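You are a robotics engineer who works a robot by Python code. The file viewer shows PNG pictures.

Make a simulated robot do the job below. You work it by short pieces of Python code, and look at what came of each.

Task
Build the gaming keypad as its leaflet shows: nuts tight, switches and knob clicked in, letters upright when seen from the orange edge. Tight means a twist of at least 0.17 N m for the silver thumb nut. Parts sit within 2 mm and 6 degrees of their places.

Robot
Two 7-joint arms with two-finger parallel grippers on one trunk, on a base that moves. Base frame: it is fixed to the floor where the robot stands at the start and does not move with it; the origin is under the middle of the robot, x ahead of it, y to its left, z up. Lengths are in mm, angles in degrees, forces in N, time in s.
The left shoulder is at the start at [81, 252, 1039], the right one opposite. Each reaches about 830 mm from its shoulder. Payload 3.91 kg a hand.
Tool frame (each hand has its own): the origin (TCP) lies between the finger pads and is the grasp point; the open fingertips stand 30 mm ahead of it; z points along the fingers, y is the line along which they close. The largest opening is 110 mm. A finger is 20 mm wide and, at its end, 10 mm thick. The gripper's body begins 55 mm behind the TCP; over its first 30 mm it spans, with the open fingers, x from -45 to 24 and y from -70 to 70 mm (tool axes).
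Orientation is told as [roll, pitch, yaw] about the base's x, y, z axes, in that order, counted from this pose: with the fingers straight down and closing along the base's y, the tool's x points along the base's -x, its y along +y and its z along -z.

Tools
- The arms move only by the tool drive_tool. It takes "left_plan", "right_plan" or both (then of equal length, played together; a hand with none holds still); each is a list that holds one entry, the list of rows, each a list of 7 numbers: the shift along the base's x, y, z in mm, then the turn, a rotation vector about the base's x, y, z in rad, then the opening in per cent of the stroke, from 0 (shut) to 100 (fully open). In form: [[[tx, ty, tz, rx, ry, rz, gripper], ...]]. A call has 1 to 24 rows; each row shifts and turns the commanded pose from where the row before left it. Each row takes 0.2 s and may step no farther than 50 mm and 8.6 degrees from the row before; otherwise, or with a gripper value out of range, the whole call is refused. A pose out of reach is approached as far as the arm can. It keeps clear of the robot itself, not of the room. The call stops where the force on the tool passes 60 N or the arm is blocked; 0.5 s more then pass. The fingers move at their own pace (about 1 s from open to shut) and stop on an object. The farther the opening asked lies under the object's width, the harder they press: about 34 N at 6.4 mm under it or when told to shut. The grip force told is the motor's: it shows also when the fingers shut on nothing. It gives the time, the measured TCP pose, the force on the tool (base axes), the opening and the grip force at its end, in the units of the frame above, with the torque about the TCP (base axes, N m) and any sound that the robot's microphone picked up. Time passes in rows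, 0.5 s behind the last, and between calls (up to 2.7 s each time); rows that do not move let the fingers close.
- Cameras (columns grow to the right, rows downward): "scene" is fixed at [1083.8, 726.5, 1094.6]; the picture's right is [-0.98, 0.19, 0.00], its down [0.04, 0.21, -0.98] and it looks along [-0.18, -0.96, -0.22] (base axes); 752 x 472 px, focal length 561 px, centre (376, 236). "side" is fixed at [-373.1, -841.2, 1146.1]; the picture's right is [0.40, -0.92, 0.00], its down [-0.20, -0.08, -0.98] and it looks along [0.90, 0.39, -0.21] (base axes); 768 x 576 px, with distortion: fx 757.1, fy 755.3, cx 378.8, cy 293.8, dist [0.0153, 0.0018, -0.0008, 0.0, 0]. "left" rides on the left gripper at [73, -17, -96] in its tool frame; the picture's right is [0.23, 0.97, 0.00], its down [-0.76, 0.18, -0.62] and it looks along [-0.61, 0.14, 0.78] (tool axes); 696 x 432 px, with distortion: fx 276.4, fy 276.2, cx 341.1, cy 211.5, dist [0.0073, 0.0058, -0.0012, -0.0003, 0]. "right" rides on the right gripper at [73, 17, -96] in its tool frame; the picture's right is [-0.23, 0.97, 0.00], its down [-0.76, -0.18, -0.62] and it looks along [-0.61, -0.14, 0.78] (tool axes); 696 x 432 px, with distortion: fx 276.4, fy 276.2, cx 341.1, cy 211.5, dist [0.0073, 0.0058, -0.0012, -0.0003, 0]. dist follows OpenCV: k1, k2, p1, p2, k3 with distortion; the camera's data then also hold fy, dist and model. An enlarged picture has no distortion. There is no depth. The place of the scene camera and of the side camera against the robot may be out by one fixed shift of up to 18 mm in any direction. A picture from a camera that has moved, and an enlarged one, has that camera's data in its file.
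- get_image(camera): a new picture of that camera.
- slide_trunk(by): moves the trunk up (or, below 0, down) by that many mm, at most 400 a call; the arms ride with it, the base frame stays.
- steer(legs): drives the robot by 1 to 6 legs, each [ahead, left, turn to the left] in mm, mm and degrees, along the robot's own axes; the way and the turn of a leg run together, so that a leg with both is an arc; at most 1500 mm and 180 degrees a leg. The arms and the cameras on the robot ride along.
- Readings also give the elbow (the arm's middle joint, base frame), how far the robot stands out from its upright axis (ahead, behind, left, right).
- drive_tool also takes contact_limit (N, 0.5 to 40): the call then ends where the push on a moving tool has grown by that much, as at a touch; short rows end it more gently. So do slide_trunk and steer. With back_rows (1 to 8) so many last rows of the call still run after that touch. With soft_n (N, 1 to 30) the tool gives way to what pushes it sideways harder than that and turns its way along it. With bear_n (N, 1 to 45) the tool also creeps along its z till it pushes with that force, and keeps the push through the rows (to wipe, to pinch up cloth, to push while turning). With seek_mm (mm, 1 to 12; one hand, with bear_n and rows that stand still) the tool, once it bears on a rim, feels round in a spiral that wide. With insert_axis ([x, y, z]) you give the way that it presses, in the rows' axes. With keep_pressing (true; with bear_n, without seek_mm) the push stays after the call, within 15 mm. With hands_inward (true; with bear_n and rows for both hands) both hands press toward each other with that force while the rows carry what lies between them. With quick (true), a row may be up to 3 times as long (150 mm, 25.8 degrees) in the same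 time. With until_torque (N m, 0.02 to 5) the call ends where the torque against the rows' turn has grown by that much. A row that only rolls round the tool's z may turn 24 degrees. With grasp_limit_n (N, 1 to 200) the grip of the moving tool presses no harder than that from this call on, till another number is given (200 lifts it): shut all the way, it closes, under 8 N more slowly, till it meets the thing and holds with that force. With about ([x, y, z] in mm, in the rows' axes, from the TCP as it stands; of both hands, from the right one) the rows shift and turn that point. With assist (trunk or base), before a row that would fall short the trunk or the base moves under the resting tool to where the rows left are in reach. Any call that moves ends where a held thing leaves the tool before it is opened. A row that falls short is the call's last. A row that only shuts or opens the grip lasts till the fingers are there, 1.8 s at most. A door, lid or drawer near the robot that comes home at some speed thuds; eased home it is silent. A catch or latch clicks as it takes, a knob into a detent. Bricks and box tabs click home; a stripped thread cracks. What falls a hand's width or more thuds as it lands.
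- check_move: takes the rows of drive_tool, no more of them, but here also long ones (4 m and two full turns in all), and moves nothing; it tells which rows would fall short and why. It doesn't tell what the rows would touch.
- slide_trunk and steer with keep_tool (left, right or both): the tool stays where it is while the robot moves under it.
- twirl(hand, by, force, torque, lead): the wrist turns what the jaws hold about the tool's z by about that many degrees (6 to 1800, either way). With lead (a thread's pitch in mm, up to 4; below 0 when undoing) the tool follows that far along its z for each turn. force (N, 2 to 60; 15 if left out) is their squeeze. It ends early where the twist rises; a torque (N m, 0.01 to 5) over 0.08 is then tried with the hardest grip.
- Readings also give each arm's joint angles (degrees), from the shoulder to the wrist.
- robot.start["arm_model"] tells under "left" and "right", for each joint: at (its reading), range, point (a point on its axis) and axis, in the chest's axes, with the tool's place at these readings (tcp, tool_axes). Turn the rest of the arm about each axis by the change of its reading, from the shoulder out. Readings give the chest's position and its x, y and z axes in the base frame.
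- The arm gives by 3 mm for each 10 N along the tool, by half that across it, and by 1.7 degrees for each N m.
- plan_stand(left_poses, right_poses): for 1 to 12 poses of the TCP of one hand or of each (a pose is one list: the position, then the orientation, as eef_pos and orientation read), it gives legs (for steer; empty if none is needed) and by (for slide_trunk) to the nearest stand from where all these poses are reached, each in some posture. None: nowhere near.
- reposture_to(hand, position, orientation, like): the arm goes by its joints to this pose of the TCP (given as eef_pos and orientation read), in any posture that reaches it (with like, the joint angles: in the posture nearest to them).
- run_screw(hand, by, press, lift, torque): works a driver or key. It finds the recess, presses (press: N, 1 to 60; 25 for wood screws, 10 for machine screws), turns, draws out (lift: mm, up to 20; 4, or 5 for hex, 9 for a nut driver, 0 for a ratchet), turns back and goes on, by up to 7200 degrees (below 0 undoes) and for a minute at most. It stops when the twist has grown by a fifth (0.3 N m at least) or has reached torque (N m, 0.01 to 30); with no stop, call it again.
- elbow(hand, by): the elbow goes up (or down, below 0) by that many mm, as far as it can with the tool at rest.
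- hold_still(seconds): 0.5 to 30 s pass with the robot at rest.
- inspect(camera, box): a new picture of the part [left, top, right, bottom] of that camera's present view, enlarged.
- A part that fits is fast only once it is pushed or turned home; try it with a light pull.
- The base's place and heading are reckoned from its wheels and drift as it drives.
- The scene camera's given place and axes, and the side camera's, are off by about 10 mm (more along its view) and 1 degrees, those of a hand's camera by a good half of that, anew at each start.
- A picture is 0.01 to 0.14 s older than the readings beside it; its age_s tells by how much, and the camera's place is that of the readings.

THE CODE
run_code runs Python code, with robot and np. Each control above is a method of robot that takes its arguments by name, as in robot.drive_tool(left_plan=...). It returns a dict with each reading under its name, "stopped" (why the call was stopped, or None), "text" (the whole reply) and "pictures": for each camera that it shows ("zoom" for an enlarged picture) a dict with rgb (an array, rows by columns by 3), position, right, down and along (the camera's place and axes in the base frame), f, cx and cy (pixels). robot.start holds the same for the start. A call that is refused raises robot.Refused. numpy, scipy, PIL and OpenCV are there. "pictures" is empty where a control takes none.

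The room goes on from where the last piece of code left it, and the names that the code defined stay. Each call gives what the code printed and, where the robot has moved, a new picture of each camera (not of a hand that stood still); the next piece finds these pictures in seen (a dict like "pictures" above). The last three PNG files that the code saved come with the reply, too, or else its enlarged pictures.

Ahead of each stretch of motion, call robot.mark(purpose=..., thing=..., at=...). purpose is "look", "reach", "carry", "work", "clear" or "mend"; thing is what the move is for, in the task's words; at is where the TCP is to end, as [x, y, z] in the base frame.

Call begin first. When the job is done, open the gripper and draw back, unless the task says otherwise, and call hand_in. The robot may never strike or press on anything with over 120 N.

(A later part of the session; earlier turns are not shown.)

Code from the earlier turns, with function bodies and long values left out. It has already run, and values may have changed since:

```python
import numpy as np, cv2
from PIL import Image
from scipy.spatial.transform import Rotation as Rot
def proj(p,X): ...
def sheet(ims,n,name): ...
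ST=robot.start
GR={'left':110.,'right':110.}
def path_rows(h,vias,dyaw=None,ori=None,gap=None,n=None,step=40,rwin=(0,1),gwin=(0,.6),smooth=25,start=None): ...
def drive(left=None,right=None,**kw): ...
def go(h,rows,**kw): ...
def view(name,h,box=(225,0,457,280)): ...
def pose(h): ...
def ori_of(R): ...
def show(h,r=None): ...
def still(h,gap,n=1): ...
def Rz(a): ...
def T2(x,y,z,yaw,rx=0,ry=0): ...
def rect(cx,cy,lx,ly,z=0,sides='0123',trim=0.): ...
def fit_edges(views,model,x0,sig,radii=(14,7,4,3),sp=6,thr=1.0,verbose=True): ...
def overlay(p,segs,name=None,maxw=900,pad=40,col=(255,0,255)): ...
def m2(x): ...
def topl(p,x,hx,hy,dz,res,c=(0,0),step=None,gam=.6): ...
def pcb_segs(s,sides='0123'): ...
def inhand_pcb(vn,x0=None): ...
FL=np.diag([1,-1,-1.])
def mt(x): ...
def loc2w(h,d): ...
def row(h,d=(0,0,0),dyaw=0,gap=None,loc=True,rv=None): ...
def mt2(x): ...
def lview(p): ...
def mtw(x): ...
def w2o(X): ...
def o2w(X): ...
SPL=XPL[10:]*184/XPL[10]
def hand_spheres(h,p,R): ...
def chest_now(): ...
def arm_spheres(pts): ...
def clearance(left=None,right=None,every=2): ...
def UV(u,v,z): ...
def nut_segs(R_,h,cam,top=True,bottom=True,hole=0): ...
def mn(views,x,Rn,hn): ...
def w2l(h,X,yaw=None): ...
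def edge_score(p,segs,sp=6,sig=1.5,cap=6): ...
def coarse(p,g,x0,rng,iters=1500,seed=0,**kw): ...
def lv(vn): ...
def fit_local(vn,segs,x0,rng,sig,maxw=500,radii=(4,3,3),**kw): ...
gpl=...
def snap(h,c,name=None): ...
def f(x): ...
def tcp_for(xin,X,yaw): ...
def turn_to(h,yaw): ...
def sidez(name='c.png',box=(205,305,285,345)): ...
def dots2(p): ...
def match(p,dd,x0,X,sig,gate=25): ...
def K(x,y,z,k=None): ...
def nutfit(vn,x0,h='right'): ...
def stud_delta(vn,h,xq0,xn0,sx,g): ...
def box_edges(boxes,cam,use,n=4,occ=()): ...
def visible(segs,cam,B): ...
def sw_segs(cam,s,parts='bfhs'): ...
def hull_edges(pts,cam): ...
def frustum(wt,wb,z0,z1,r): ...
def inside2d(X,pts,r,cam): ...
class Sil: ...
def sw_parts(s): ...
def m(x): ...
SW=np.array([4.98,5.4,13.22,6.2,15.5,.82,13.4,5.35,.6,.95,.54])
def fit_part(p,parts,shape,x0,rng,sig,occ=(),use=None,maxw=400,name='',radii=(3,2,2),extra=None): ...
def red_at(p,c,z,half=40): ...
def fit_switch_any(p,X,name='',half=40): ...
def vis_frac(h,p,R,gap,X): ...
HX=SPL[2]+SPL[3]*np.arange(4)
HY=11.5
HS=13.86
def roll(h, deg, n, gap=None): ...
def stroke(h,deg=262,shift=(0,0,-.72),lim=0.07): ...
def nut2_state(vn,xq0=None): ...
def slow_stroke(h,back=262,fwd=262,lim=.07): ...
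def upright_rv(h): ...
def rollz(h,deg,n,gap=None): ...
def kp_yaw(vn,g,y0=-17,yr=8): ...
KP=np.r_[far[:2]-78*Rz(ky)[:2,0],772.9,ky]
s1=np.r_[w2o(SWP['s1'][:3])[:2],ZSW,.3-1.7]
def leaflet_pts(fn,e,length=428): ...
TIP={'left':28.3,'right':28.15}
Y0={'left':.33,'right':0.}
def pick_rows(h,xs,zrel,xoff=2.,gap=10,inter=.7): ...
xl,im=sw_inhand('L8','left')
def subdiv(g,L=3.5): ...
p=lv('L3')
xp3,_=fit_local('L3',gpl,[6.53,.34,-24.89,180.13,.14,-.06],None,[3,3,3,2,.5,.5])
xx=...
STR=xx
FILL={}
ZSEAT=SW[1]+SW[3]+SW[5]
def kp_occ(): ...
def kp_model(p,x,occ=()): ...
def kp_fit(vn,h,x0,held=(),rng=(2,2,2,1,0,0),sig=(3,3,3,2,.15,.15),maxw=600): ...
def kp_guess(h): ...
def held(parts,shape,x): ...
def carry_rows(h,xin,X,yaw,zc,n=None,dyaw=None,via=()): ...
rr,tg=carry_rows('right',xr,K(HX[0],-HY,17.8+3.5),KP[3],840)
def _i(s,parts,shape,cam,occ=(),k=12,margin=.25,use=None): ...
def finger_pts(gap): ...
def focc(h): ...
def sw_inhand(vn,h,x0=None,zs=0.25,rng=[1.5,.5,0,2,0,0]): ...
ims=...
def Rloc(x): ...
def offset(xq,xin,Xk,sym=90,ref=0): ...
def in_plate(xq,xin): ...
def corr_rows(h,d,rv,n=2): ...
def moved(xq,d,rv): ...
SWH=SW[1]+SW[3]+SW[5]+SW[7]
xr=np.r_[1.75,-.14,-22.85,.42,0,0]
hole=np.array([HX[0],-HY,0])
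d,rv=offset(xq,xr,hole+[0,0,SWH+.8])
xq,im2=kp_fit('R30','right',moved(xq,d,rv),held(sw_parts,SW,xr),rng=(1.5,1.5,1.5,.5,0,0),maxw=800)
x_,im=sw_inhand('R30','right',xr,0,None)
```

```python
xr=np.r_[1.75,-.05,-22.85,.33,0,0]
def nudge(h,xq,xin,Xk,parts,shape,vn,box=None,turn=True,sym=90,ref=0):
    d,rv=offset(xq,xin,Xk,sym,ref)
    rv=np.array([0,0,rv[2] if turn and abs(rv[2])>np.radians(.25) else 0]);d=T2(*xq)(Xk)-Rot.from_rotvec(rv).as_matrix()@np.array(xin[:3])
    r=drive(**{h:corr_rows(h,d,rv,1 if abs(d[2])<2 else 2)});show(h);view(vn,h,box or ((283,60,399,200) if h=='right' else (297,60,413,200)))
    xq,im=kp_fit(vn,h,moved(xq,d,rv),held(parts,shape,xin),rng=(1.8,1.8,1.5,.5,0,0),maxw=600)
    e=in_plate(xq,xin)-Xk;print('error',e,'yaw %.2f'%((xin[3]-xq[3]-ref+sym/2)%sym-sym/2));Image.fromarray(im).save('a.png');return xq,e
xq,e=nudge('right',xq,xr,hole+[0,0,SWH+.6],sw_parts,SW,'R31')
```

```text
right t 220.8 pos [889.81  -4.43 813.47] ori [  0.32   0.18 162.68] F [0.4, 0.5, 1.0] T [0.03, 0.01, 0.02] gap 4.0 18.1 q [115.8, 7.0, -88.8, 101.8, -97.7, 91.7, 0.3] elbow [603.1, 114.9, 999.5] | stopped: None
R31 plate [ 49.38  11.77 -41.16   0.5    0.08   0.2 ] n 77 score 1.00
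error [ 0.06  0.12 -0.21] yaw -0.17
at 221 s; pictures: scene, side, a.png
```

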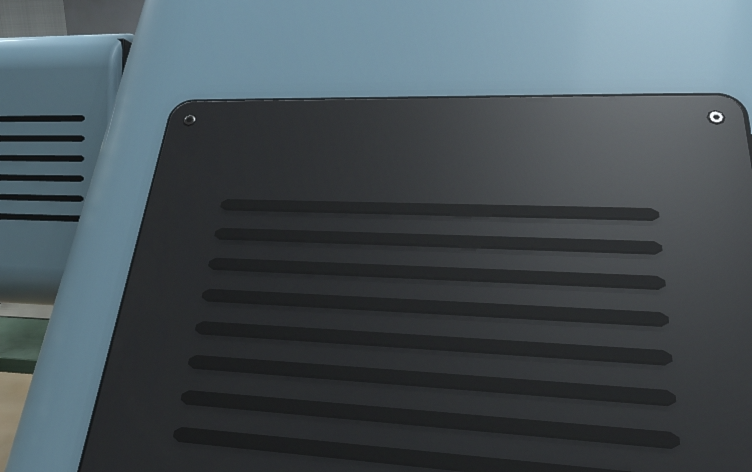

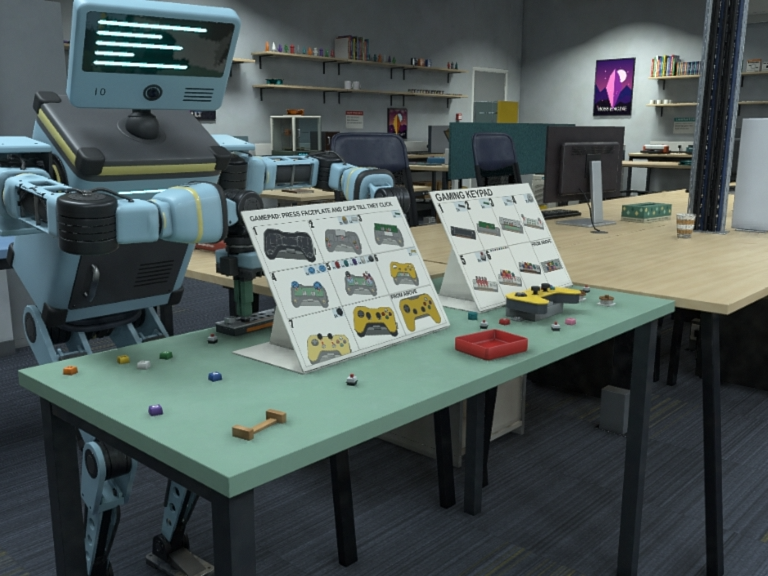

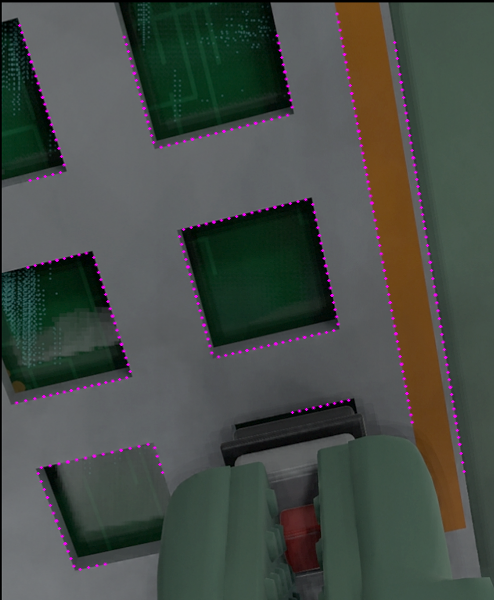

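```python
def heard(r): return [l for l in r['text'].split('\n') if not l.startswith(('left','right','chest','time','trunk','robot x','stands'))]
def depth(h,xq,xin,Xk,parts,shape,vn,dz,box=None):
    view(vn,h,box or ((283,60,399,200) if h=='right' else (297,60,413,200)))
    xq,im=kp_fit(vn,h,xq+[0,0,dz,0,0,0],held(parts,shape,xin),rng=(1.5,1.5,3,.5,0,0),maxw=600)
    e=in_plate(xq,xin)-Xk;print('off seat',e);Image.fromarray(im).save('a.png');return xq,e
robot.mark(purpose='work',thing='switch',at=list(map(float,pose('right')[0]-[0,0,6])))
z0=pose('right')[0][2]
r=go('right',[row('right',(0,0,-1.2))]*6,contact_limit=4);print(heard(r))
xq,e=depth('right',xq,xr,hole+[0,0,ZSEAT],sw_parts,SW,'R32',z0-pose('right')[0][2])
```

```text
STOPPED stopped in row 6 (right hand): the force on the tool changed by as much as was asked; the commanded pose now lies on the row's line, as far along as the tool got
right t 222.7 pos [889.56  -4.34 807.  ] ori [  0.41   0.14 162.57] F [0.5, -1.4, -1.3] T [-0.04, 0.03, 0.0] gap 4.0 17.5 q [115.3, 7.0, -89.2, 101.8, -98.3, 91.3, 0.4] elbow [606.0, 114.4, 997.6] | stopped: stopped in row 6 (right hand): the force on the tool changed by as much as was asked; the commanded pose now lies on the row's line, as far along as the tool got
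['heard: snap', "stopped in row 6 (right hand): the force on the tool changed by as much as was asked; the commanded pose now lies on the row's line, as far along as the tool got"]
R32 plate [ 49.57  11.79 -35.5    0.37   0.04   0.24] n 71 score 1.00
off seat [-0.1  -0.02  0.04]
at 223 s; pictures: scene, right, side, a.png
```

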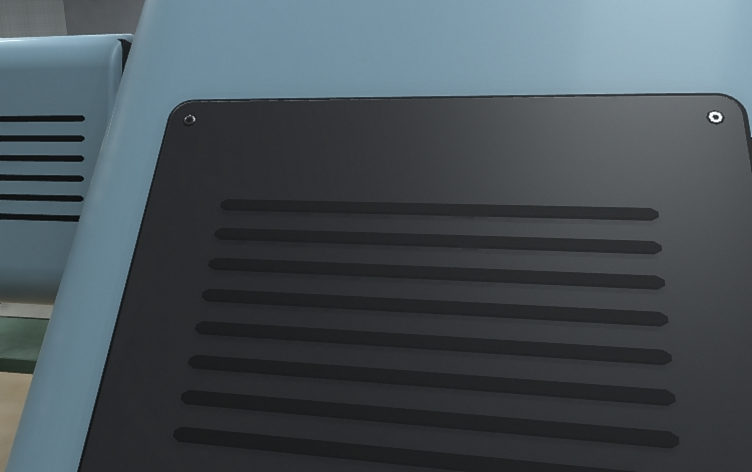

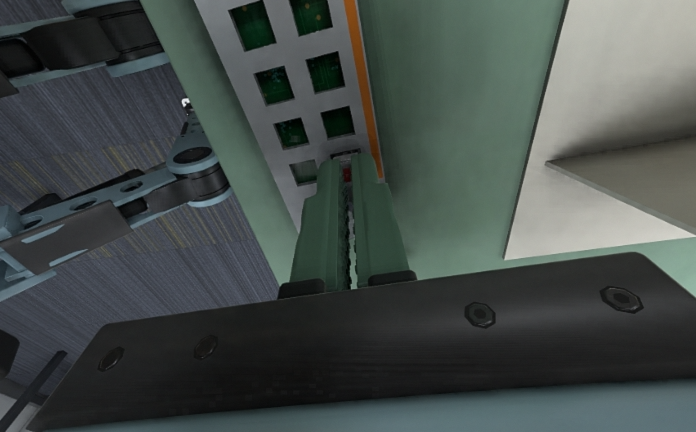

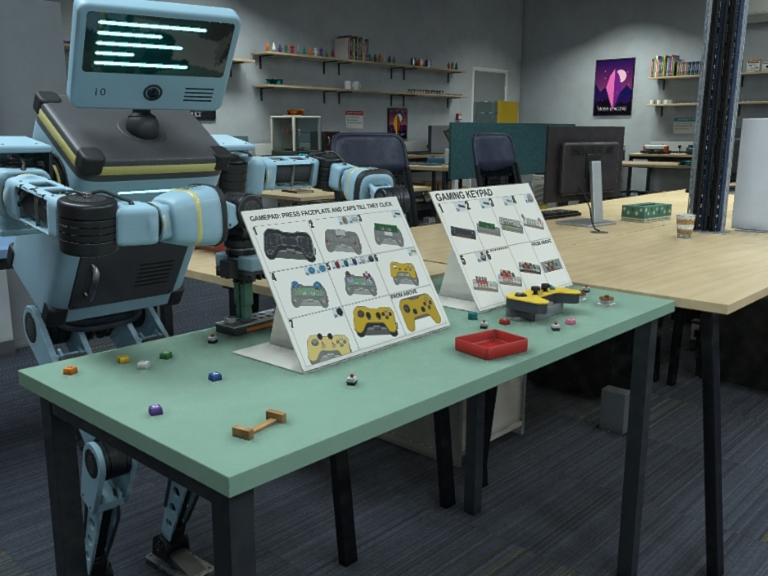

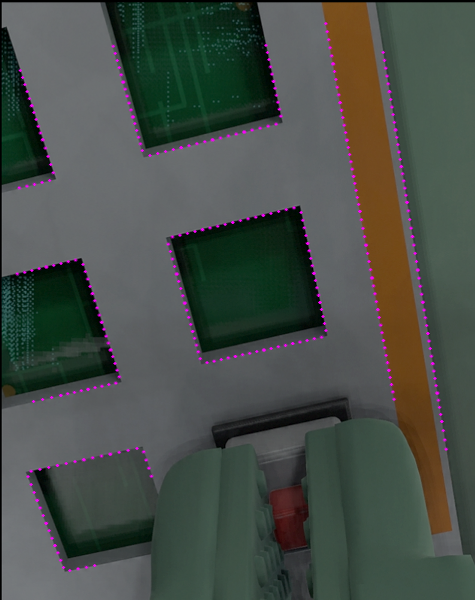

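```python
r=go('right',[row('right',(0,0,.7))]+still('right',0,2));print(heard(r),ST.get('right_mean force'))
xq,e=depth('right',xq,xr,hole+[0,0,ZSEAT],sw_parts,SW,'R33',0)
```

```text
right t 223.3 pos [889.5   -4.34 807.02] ori [  0.35   0.14 162.57] F [0.7, 0.5, -3.5] T [-0.02, 0.0, 0.01] gap 4.0 17.6 q [115.3, 7.0, -89.2, 101.8, -98.3, 91.3, 0.3] elbow [606.0, 114.4, 997.6] | stopped: None
[] [0.49, -0.34, -2.49]
R33 plate [ 49.58  11.79 -35.54   0.36  -0.02   0.26] n 71 score 1.00
off seat [-0.1  -0.04  0.05]
at 223 s; pictures: scene, side, a.png
```

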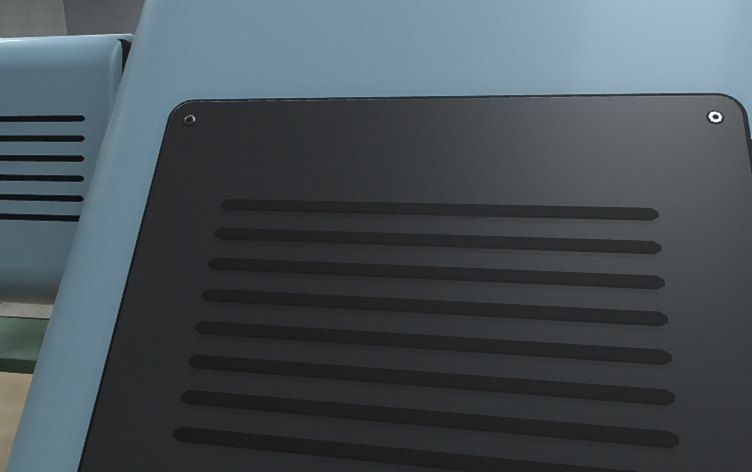

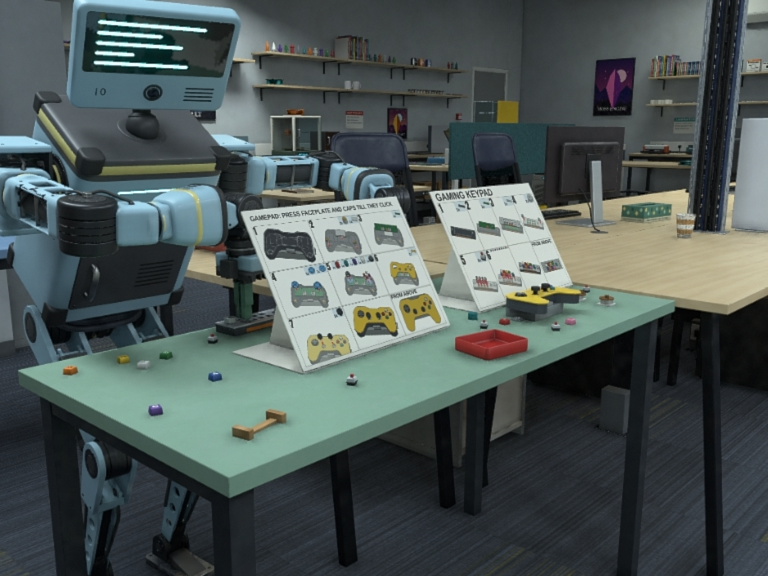

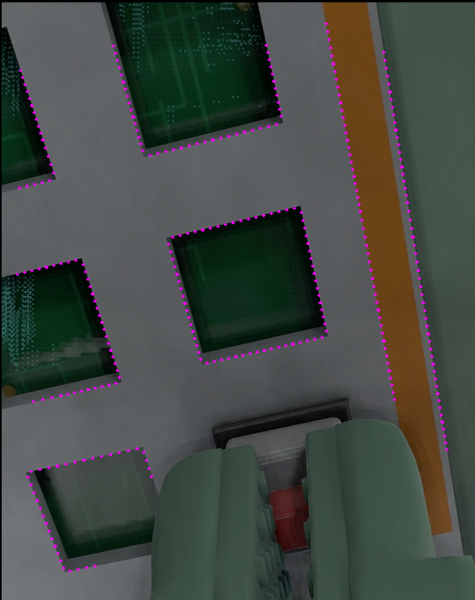

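```python
KPS=[]
def note_kp(h,xq,w=None):
    global KP
    p,R=pose(h);Rw=R@FL@Rloc(xq);X=np.r_[p+R@FL@xq[:3],np.degrees(np.arctan2(Rw[1,0],Rw[0,0]))];KPS.append((h,X))
    A=np.array([x for hh,x in KPS[-5:]]);A[:,3]=(A[:,3]-X[3]+180)%360-180+X[3];KP=A.mean(0);return X
print(note_kp('right',xq));FILL[(0,-1)]='sw'
def pregrasp(X,ty,z,xoff=2.): return np.r_[np.array(X[:2])+Rz(ty)[:2,0]*xoff,z]
def release_rows(h,hov,ty,zc,gap0=10,gap=16,via=(),dyaw=None,n=None,up=0):
    p0,R=pose(h);dy=turn_to(h,ty) if dyaw is None else dyaw+(turn_to(h,ty)-dyaw+180)%360-180
    pts=[np.r_[p0[:2],zc],*via,np.r_[hov[:2],max(zc,hov[2])],hov];L_=sum(np.linalg.norm(a-b) for a,b in zip([p0]+pts,pts))
    n=n or int(max(np.ceil(L_/34)+1,np.ceil(abs(dy)/8.3/.8)))
    rows=path_rows(h,pts,dyaw=dy,ori=[0,0,ty],gap=gap0,n=n,rwin=(.15,.95),smooth=22)
    zz=p0[2]+np.cumsum([r_[2] for r_ in rows])
    k=int(np.argmax(zz>p0[2]+14))+1
    for r_ in rows[k:]: r_[6]=gap/1.1
    return [row(h,gap=gap0)]+rows
BOXP={'right':(290,105,406,177),'left':(290,105,406,177)}
def pick_switch(h,X,tag,xoff=2.3,inter=1.0):
    view(tag+'a',h,BOXP[h]);y0=(X[3]-ori_of(pose(h)[1])[2]+45)%90-45
    xs,im=fit_part(lv(tag+'a'),sw_parts,SW,np.r_[w2l(h,X[:3]),y0,0,0],[5,5,0,5,0,0],[2,2,.5,3,0,0],occ=focc(h),name=tag)
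    Image.fromarray(im).save('b.png');return xs,im
def grip_switch(h,xs,tag,xoff=2.3,inter=1.0):
    r=go(h,pick_rows(h,xs,-SW[1],xoff,inter=inter),grasp_limit_n=18);view(tag+'b',h,(290,125,406,197))
    x,im=sw_inhand(tag+'b',h,[xoff,Y0[h],0,0],0);Image.fromarray(im).save('c.png');return x
hov=pregrasp(s1,178.6,816);rr=release_rows('right',hov,178.6,835);c=clearance(right=rr)
robot.mark(purpose='reach',thing='switch',at=list(map(float,hov)))
r=go('right',rr)
xs,im=pick_switch('right',s1,'S1')
if np.abs(xs[:2]-[2,0]).max()<5: xr=grip_switch('right',xs,'S1')
```

```text
[940.35  -8.18 771.53 -17.07]
clearance {'left': (83, 0, 25), 'right': (65, 6, 14), 'between': (294, 0)} q end {'left': [112.0, 97.0, -90.0, 111.0, -93.0, 79.0, -116.0], 'right': [116.0, 23.0, -88.0, 110.0, -97.0, 91.0, -23.0]}
right t 225.4 pos [792.68  10.07 820.5 ] ori [ -0.21   0.13 178.56] F [-0.3, -0.1, -0.2] T [-0.04, 0.01, 0.01] gap 15.9 0.0 q [116.0, 23.0, -87.4, 110.6, -96.3, 92.0, -23.0] elbow [526.7, 164.2, 1001.7] | stopped: None
S1 fit [  1.61  -1.51 -50.15  -0.04   0.     0.  ] score 0.85
right t 227.6 pos [793.68  10.04 791.29] ori [  0.19  -0.19 178.71] F [-0.7, 0.2, 6.9] T [0.05, -0.04, 0.01] gap 4.1 17.2 q [113.5, 22.8, -89.5, 110.0, -100.0, 90.0, -23.2] elbow [526.5, 164.6, 983.9] | stopped: None
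S1b in hand fit [  1.59   0.03 -22.75  -0.33   0.     0.  ] score 0.81
at 228 s; pictures: scene, right, side, b.png, c.png
```

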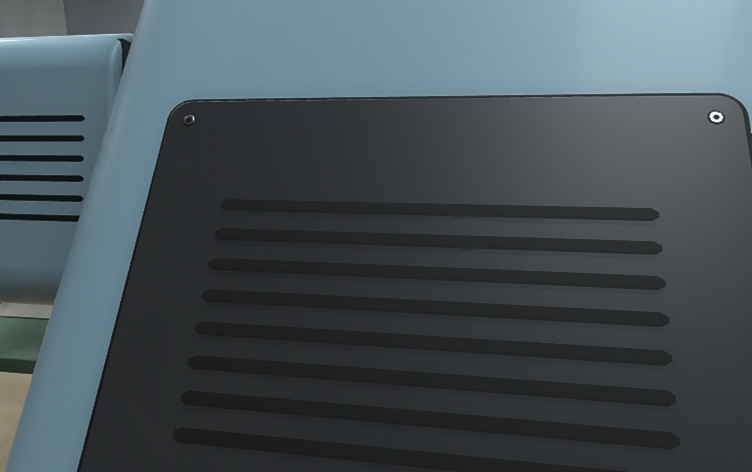

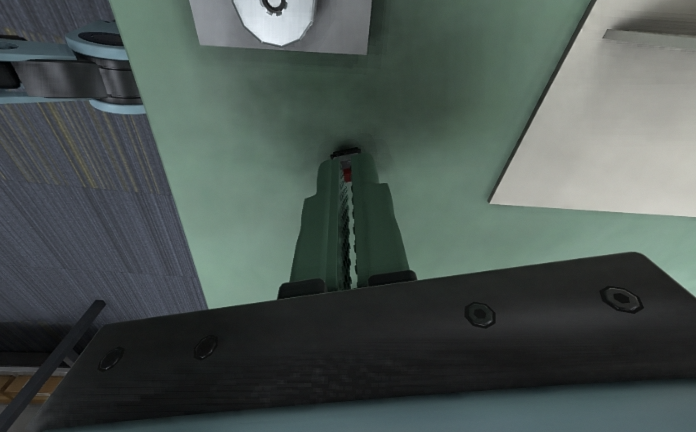

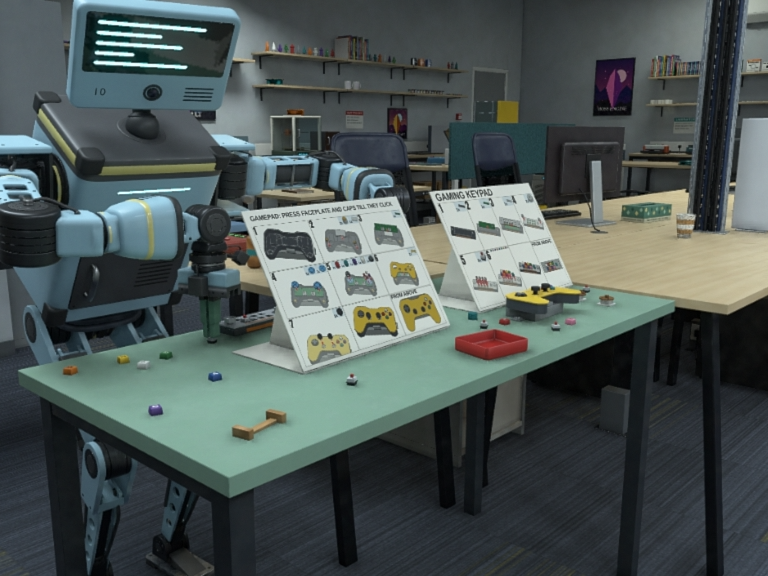

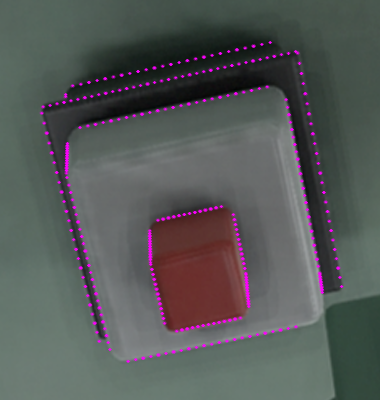

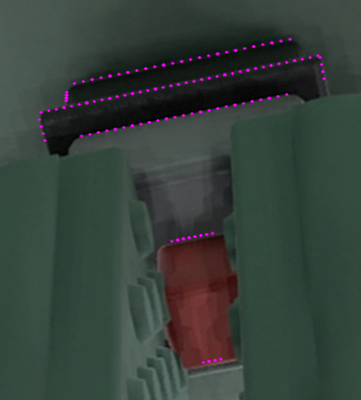

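```python
def preload(h):
    F_=np.array(ST.get(h+'_force'),float);F_=np.where(abs(F_)>1.3,F_,0);return F_*[.15,.15,.3]
def with_preload(h,rows):
    k=next(i for i,r_ in enumerate(rows) if np.abs(r_[:3]).sum()>0);rows[k][:3]=list(map(float,np.array(rows[k][:3])+preload(h)));return rows
BOXK={'right':(270,0,470,200),'left':(235,0,435,200)}
def hover_fit(h,tag,xin,box=None):
    view(tag,h,box or BOXK[h]);x,im=sw_inhand(tag,h,xin,0,[.8,.4,0,1.5,0,0])
    xq,im2=kp_fit(tag,h,kp_guess(h),held(sw_parts,SW,x),rng=(3,3,3,1,0,0),maxw=700);sheet([im2,im],2,'b.png');note_kp(h,xq);return xq,x
def centre(h,xq,xin,Xk,parts,shape,tag,tol=.2,**kw):
    for i in range(4):
        xq,e=nudge(h,xq,xin,Xk,parts,shape,f'{tag}n{i}',**kw)
        if np.abs(e[:2]).max()<tol: break
    return xq,e
rr,tg=carry_rows('right',xr,K(HX[0],HY,SWH+3.5),KP[3],840);c=clearance(right=rr)
robot.mark(purpose='carry',thing='switch',at=list(map(float,tg)))
r=go('right',with_preload('right',rr));xq,xr=hover_fit('right','S1c',xr,(240,0,440,200));hole=np.array([HX[0],HY,0]);print(in_plate(xq,xr)-hole-[0,0,SWH])
xq,e=centre('right',xq,xr,hole+[0,0,SWH+1.0],sw_parts,SW,'S1')
```

```text
clearance {'left': (83, 0, 25), 'right': (68, 0, 14), 'between': (281, 6)} q end {'left': [112.0, 96.0, -90.0, 111.0, -93.0, 79.0, -116.0], 'right': [115.0, 7.0, -88.0, 106.0, -98.0, 93.0, 4.0]}
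right t 229.4 pos [894.85  15.57 816.4 ] ori [ -0.22  -0.1  163.38] F [1.4, -0.2, -0.8] T [0.02, -0.01, 0.0] gap 4.1 17.5 q [116.0, 7.2, -88.6, 105.6, -96.9, 92.5, 3.1] elbow [600.9, 114.0, 1001.4] | stopped: None
S1c in hand fit [  1.63   0.06 -22.75  -0.54   0.     0.  ] score 0.77
S1c plate [ 50.86  -9.19 -43.49  -0.47  -0.23  -0.11] n 152 score 1.00
[-1.4  -2.73  3.1 ]
right t 230.0 pos [897.48  16.32 815.36] ori [ -0.25  -0.07 163.45] F [0.2, -0.4, 0.4] T [-0.01, -0.01, 0.03] gap 4.1 17.6 q [115.8, 6.9, -88.7, 105.6, -97.1, 92.4, 3.4] elbow [605.1, 112.4, 998.7] | stopped: None
S1n0 plate [ 48.56 -11.1  -42.13  -0.47  -0.21  -0.15] n 57 score 0.99
error [ 0.89 -0.79  0.77] yaw -0.07
right t 230.4 pos [896.45  17.67 813.83] ori [ -0.26  -0.04 163.41] F [0.5, 0.8, -0.1] T [-0.02, 0.0, -0.01] gap 4.1 17.4 q [115.7, 7.1, -88.8, 106.0, -97.2, 92.3, 3.5] elbow [604.0, 118.4, 996.3] | stopped: None
S1n1 plate [ 49.56 -11.93 -41.    -0.48  -0.21  -0.24] n 57 score 0.99
error [-0.09  0.02 -0.27] yaw -0.06
at 230 s; pictures: scene, right, side, b.png, a.png
```

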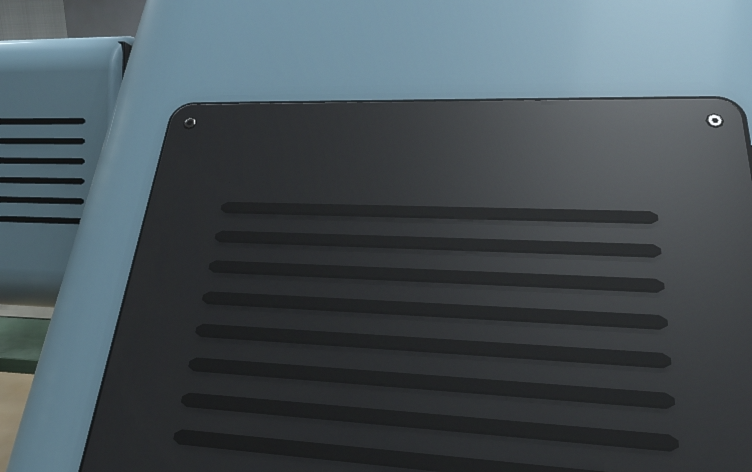

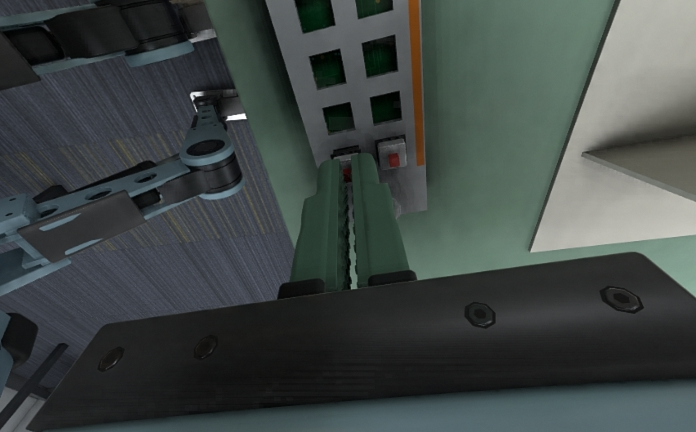

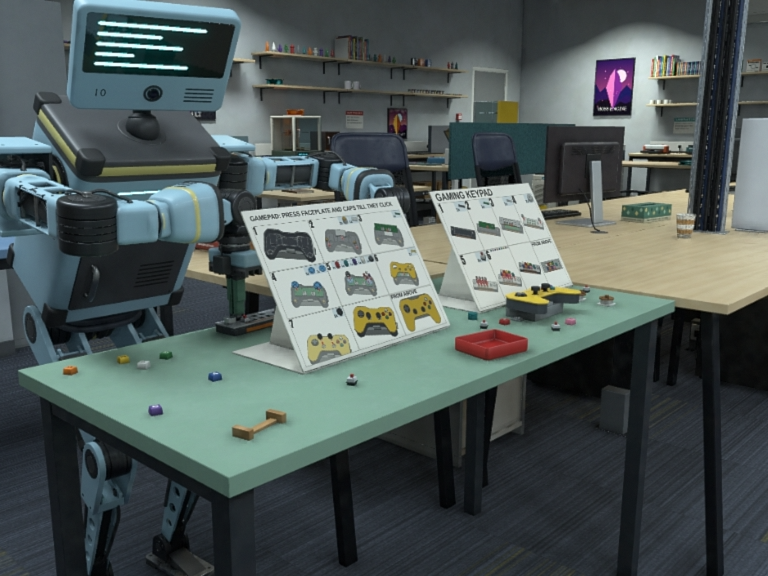

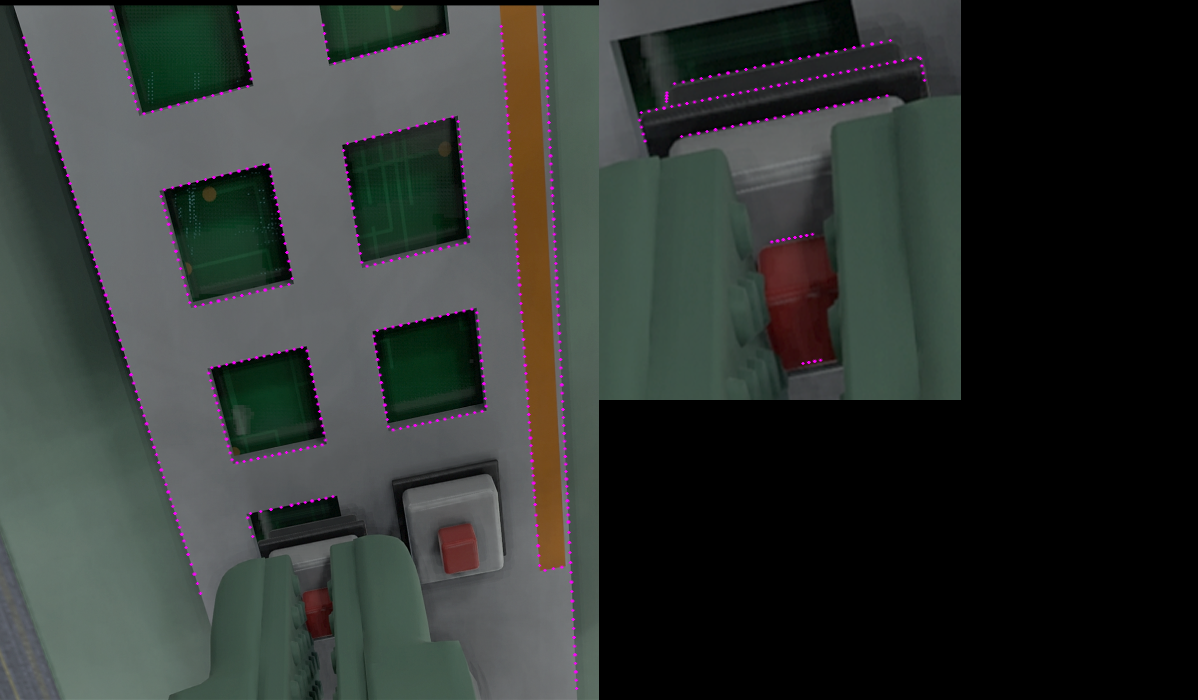

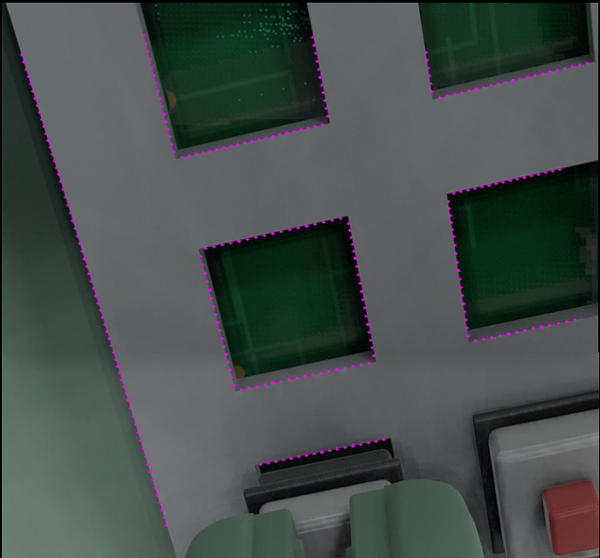

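```python
def seat_switch(h,xq,xin,key,tag):
    hole=np.array([HX[key[0]],key[1]*HY,0]);gapz=in_plate(xq,xin)[2]-ZSEAT;z0=pose(h)[0][2]
    robot.mark(purpose='work',thing='switch',at=list(map(float,pose(h)[0]-[0,0,gapz])))
    r=drive(**{h:[row(h,(0,0,-(gapz+3.0)/7))]*7},contact_limit=6);hd=heard(r);print(hd,ST[h+'_force'])
    if not any('snap' in l for l in hd):
        show(h);return depth(h,xq,xin,hole+[0,0,ZSEAT],sw_parts,SW,tag+'s',z0-pose(h)[0][2])+(False,)
    up=(ST[h+'_force'][2]+2.5)*.3
    r=drive(**{h:[row(h,(0,0,up))]+still(h,0,2)});print('pull',ST.get(h+'_mean force'),heard(r))
    xq,e=depth(h,xq,xin,hole+[0,0,ZSEAT],sw_parts,SW,tag+'s',gapz);ok=abs(e[2])<.45
    if ok: FILL[key]='sw';note_kp(h,xq)
    return xq,e,ok
xq,e,ok=seat_switch('right',xq,xr,(0,1),'S1');print(ok)
```

```text
STOPPED stopped in row 6 (right hand): the force on the tool changed by as much as was asked; the commanded pose now lies on the row's line, as far along as the tool got
['heard: snap', "stopped in row 6 (right hand): the force on the tool changed by as much as was asked; the commanded pose now lies on the row's line, as far along as the tool got"] [-0.2, -0.6, -1.8]
pull [0.25, -0.16, -3.18] []
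S1s plate [ 49.36 -12.12 -35.23  -0.71  -0.22  -0.15] n 53 score 0.99
off seat [0.01 0.05 0.23]
True
at 233 s; pictures: scene, right, side, a.png
```

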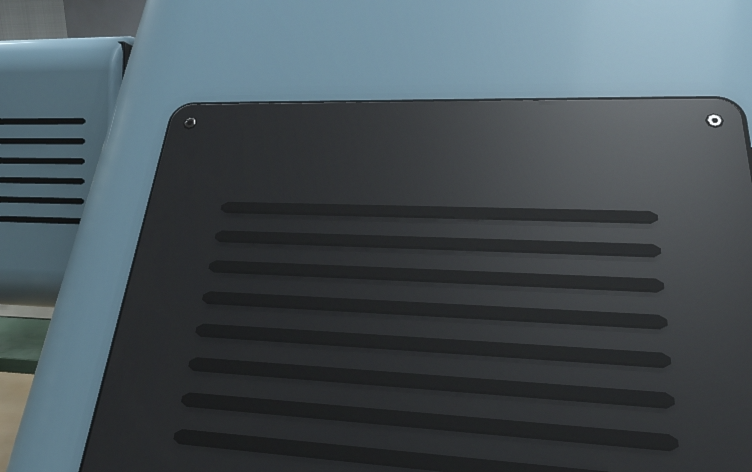

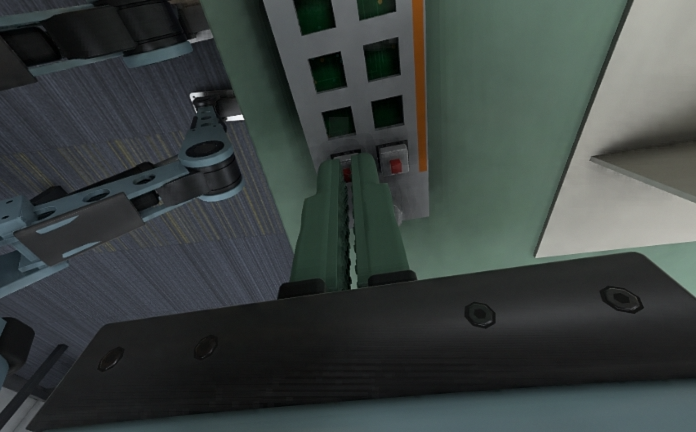

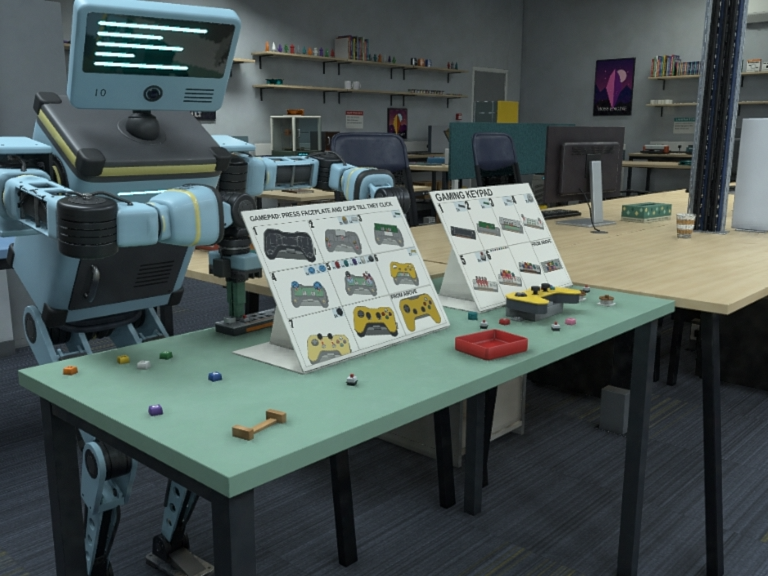

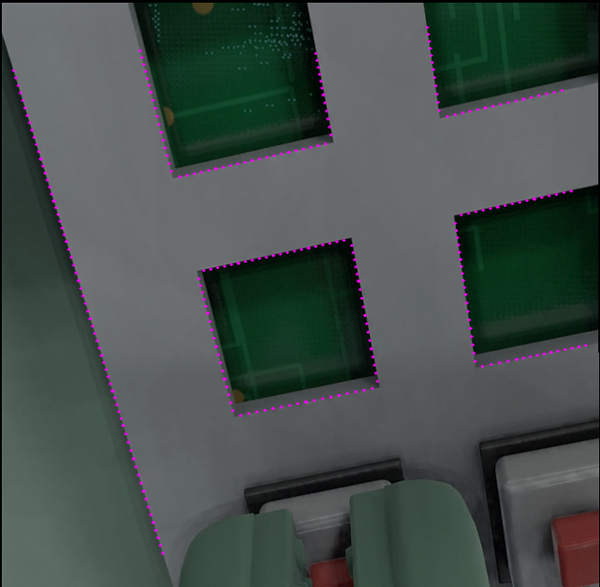

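```python
def RB(x,y,z):
    b=ST['robot x, y, heading'];return np.r_[np.array(b[:2])+Rz(b[2])[:2,:2]@[x,y],z]
park=RB(370,-250,900)
rr=release_rows('right',park,163,850,gap=16,n=15)
rl,tg=carry_rows('left',xl,K(HX[3],-HY,SWH+3.5),KP[3]+180,845,n=16)
rl=with_preload('left',rl)+still('left',0);rr+=still('right',16,len(rl)-len(rr))
c=clearance(rl,rr);print(tg,c);t=robot.check_move(left_plan=[rl],right_plan=[rr])['text'];print(t)
```

```text
clearance {'left': (84, 0, 25), 'right': (95, 0, 8), 'between': (152, 14)} q end {'left': [116.0, 35.0, -88.0, 123.0, -97.0, 92.0, 2.0], 'right': [121.0, 63.0, -76.0, 136.0, -83.0, 99.0, -21.0]}
[957.06 -24.5  817.01] {'left': (84, 0, 25), 'right': (95, 0, 8), 'between': (152, 14)}
every row is in reach
at 233 s; pictures: scene, side
```

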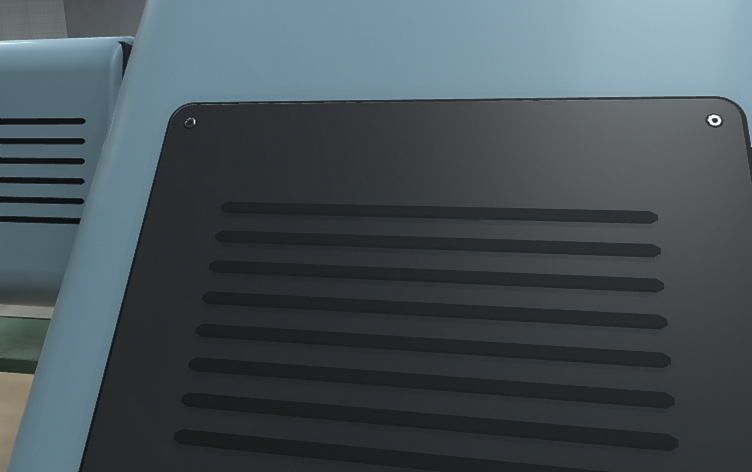

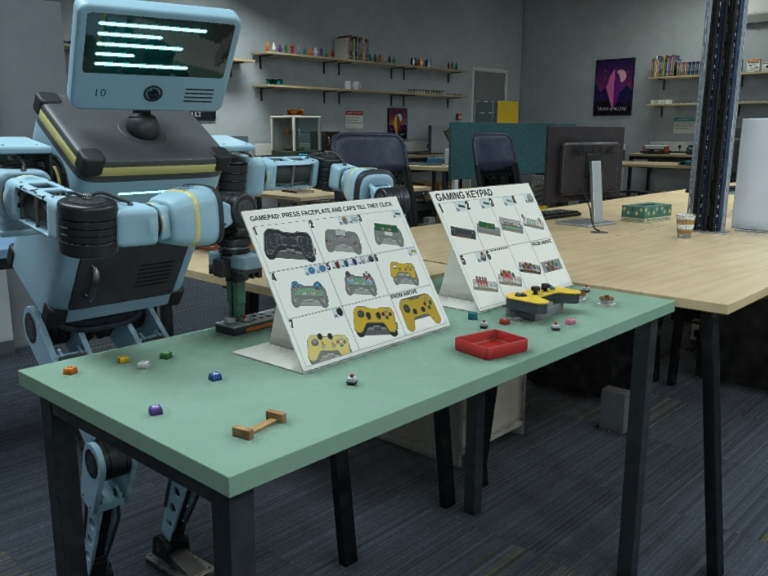

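```python
robot.mark(purpose='carry',thing='switch',at=list(map(float,tg)))
r=drive(left=rl,right=rr);show('left');show('right')
xq,xl=hover_fit('left','S3c',xl);hole=np.array([HX[3],-HY,0]);e=in_plate(xq,xl)-hole-[0,0,SWH];print(e)
if np.abs(e[:2]).max()<5:
    xq,e=centre('left',xq,xl,hole+[0,0,SWH+1.0],sw_parts,SW,'S3')
```

```text
left t 236.6 pos [958.27 -23.51 816.58] ori [ -0.08  -0.08 -17.04] F [-0.1, 0.5, 0.3] T [0.02, -0.01, -0.01] gap 4.3 17.7 q [115.1, 35.7, -87.2, 123.1, -96.9, 92.0, 1.7] elbow [1254.3, -96.2, 1001.1] | stopped: None
right t 236.6 pos [628.75 150.17 899.16] ori [  0.04   0.1  162.92] F [0.8, -0.7, -0.3] T [0.02, -0.02, 0.0] gap 15.6 0.1 q [119.3, 63.2, -74.7, 136.5, -82.8, 99.2, -21.0] elbow [408.0, 358.6, 1036.4] | stopped: None
S3c in hand fit [  2.39   0.18 -22.9    1.82   0.     0.  ] score 0.86
S3c plate [ 22.23 -10.75 -44.51 179.78   0.15  -0.12] n 105 score 1.00
[1.89 0.7  3.82]
left t 237.5 pos [954.91 -24.31 812.41] ori [  0.02  -0.08 -18.93] F [0.6, 0.0, 0.0] T [-0.02, -0.06, -0.01] gap 4.3 17.9 q [114.8, 35.3, -87.4, 122.5, -97.3, 91.8, -0.3] elbow [1254.8, -94.4, 1001.1] | stopped: None
S3n0 plate [  20.72  -11.62  -41.68 -178.31    0.17   -0.19] n 65 score 1.00
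error [-0.   -0.78 -0.01] yaw 0.13
left t 237.7 pos [954.91 -24.29 812.41] ori [  0.03  -0.08 -18.92] F [-0.9, -0.2, 0.4] T [0.03, -0.04, 0.0] gap 4.3 18.0 q [114.8, 35.3, -87.4, 122.5, -97.2, 91.8, -0.3] elbow [1254.8, -94.4, 1001.1] | stopped: None
S3n1 plate [  20.67  -11.75  -41.73 -178.33    0.17   -0.21] n 66 score 1.00
error [-0.04 -0.9   0.03] yaw 0.15
left t 238.2 pos [956.73 -23.73 813.93] ori [  0.03  -0.02 -18.83] F [0.5, 0.0, 0.4] T [0.01, 0.03, -0.04] gap 4.3 17.5 q [114.9, 35.3, -87.3, 122.7, -97.2, 91.9, -0.1] elbow [1254.8, -94.4, 1001.1] | stopped: None
S3n2 plate [  20.51  -10.81  -42.69 -178.35    0.21   -0.23] n 67 score 1.00
error [-0.17  0.07  0.99] yaw 0.17
at 238 s; pictures: scene, right, left, side, b.png, a.png
```

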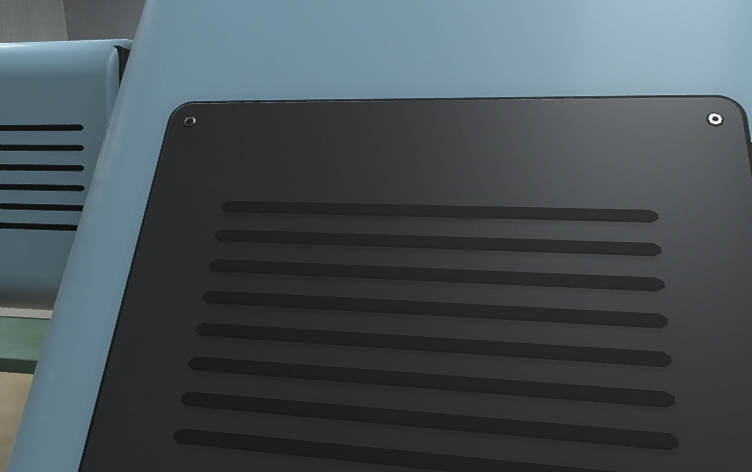

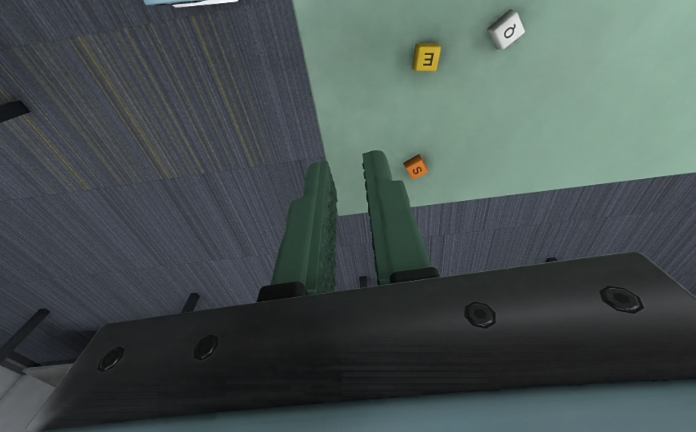

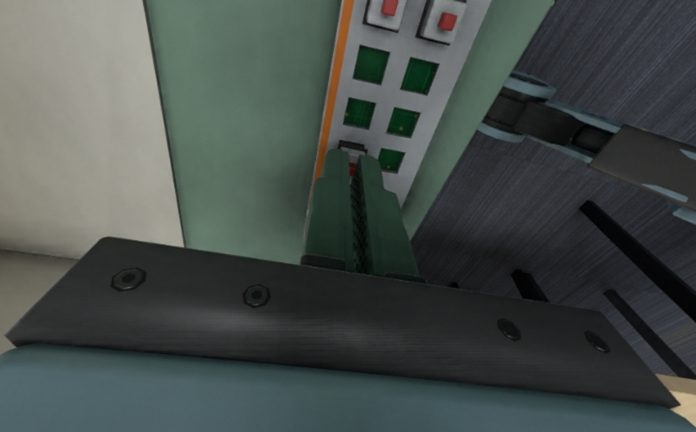

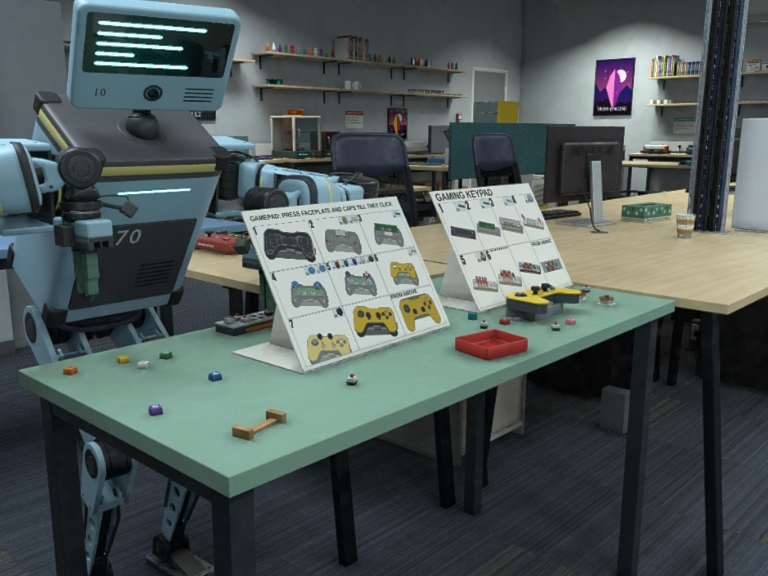

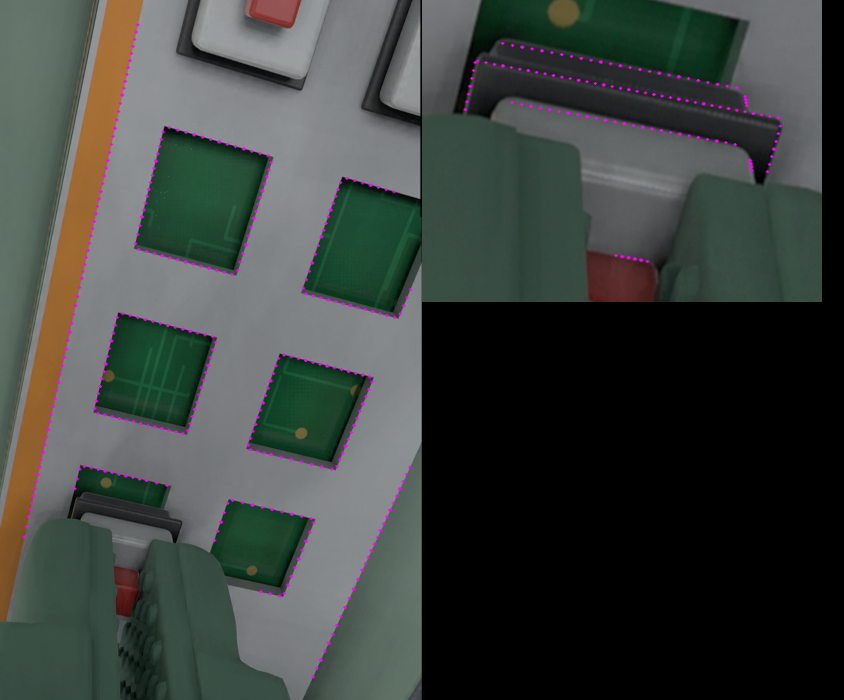

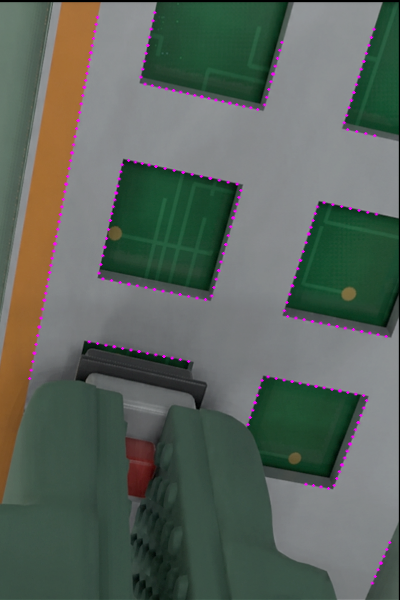

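```python
import inspect as _I
names=['sw_inhand','centre','seat_switch','hover_fit','offset','nudge','in_plate','depth','pick_switch','grip_switch','kp_fit','kp_guess','kp_occ','note_kp','view','fit_part','fit_local','fit_edges','coarse','overlay','focc','held','carry_rows','release_rows','pregrasp','pick_rows','with_preload','path_rows','row','still','drive','go','check','upd','tcp_for','turn_to','ori_of','pose','loc2w','w2l','local','stand','leg_between','along_leg','ik','clearance','topl','topview','sheet','crop','blob','tri','onz','proj','lv','fix','snap','zoom','sidez','mosaic','frustum','sw_parts','fit_switch_any','K','RB','UV','uv','xy','w2o','o2w','roll','rollz','heard']
view('S3r','left',(290,125,406,197))
res=[]
for y0 in (0,-2,2):
    x,im=sw_inhand('S3r','left',[2.5,.29,0,y0],0,None);res.append(im)
x,im=sw_inhand('S3r','left',[2.5,.29,0,0],0,[.8,.4,0,3,0,0]);res.append(im)
sheet(res,2,'a.png')
print(ST['left_finger_gap'],ST['left_grip_force'])
```

```text
S3r in hand fit [  2.52   0.27 -22.9    0.06   0.     0.  ] score 0.91
S3r in hand fit [  2.52   0.25 -22.9    0.06   0.     0.  ] score 0.91
S3r in hand fit [  2.52   0.26 -22.9    0.07   0.     0.  ] score 0.91
S3r in hand fit [  2.52   0.26 -22.9    0.06   0.     0.  ] score 0.91
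4.3 17.5
at 238 s; pictures: a.png
```

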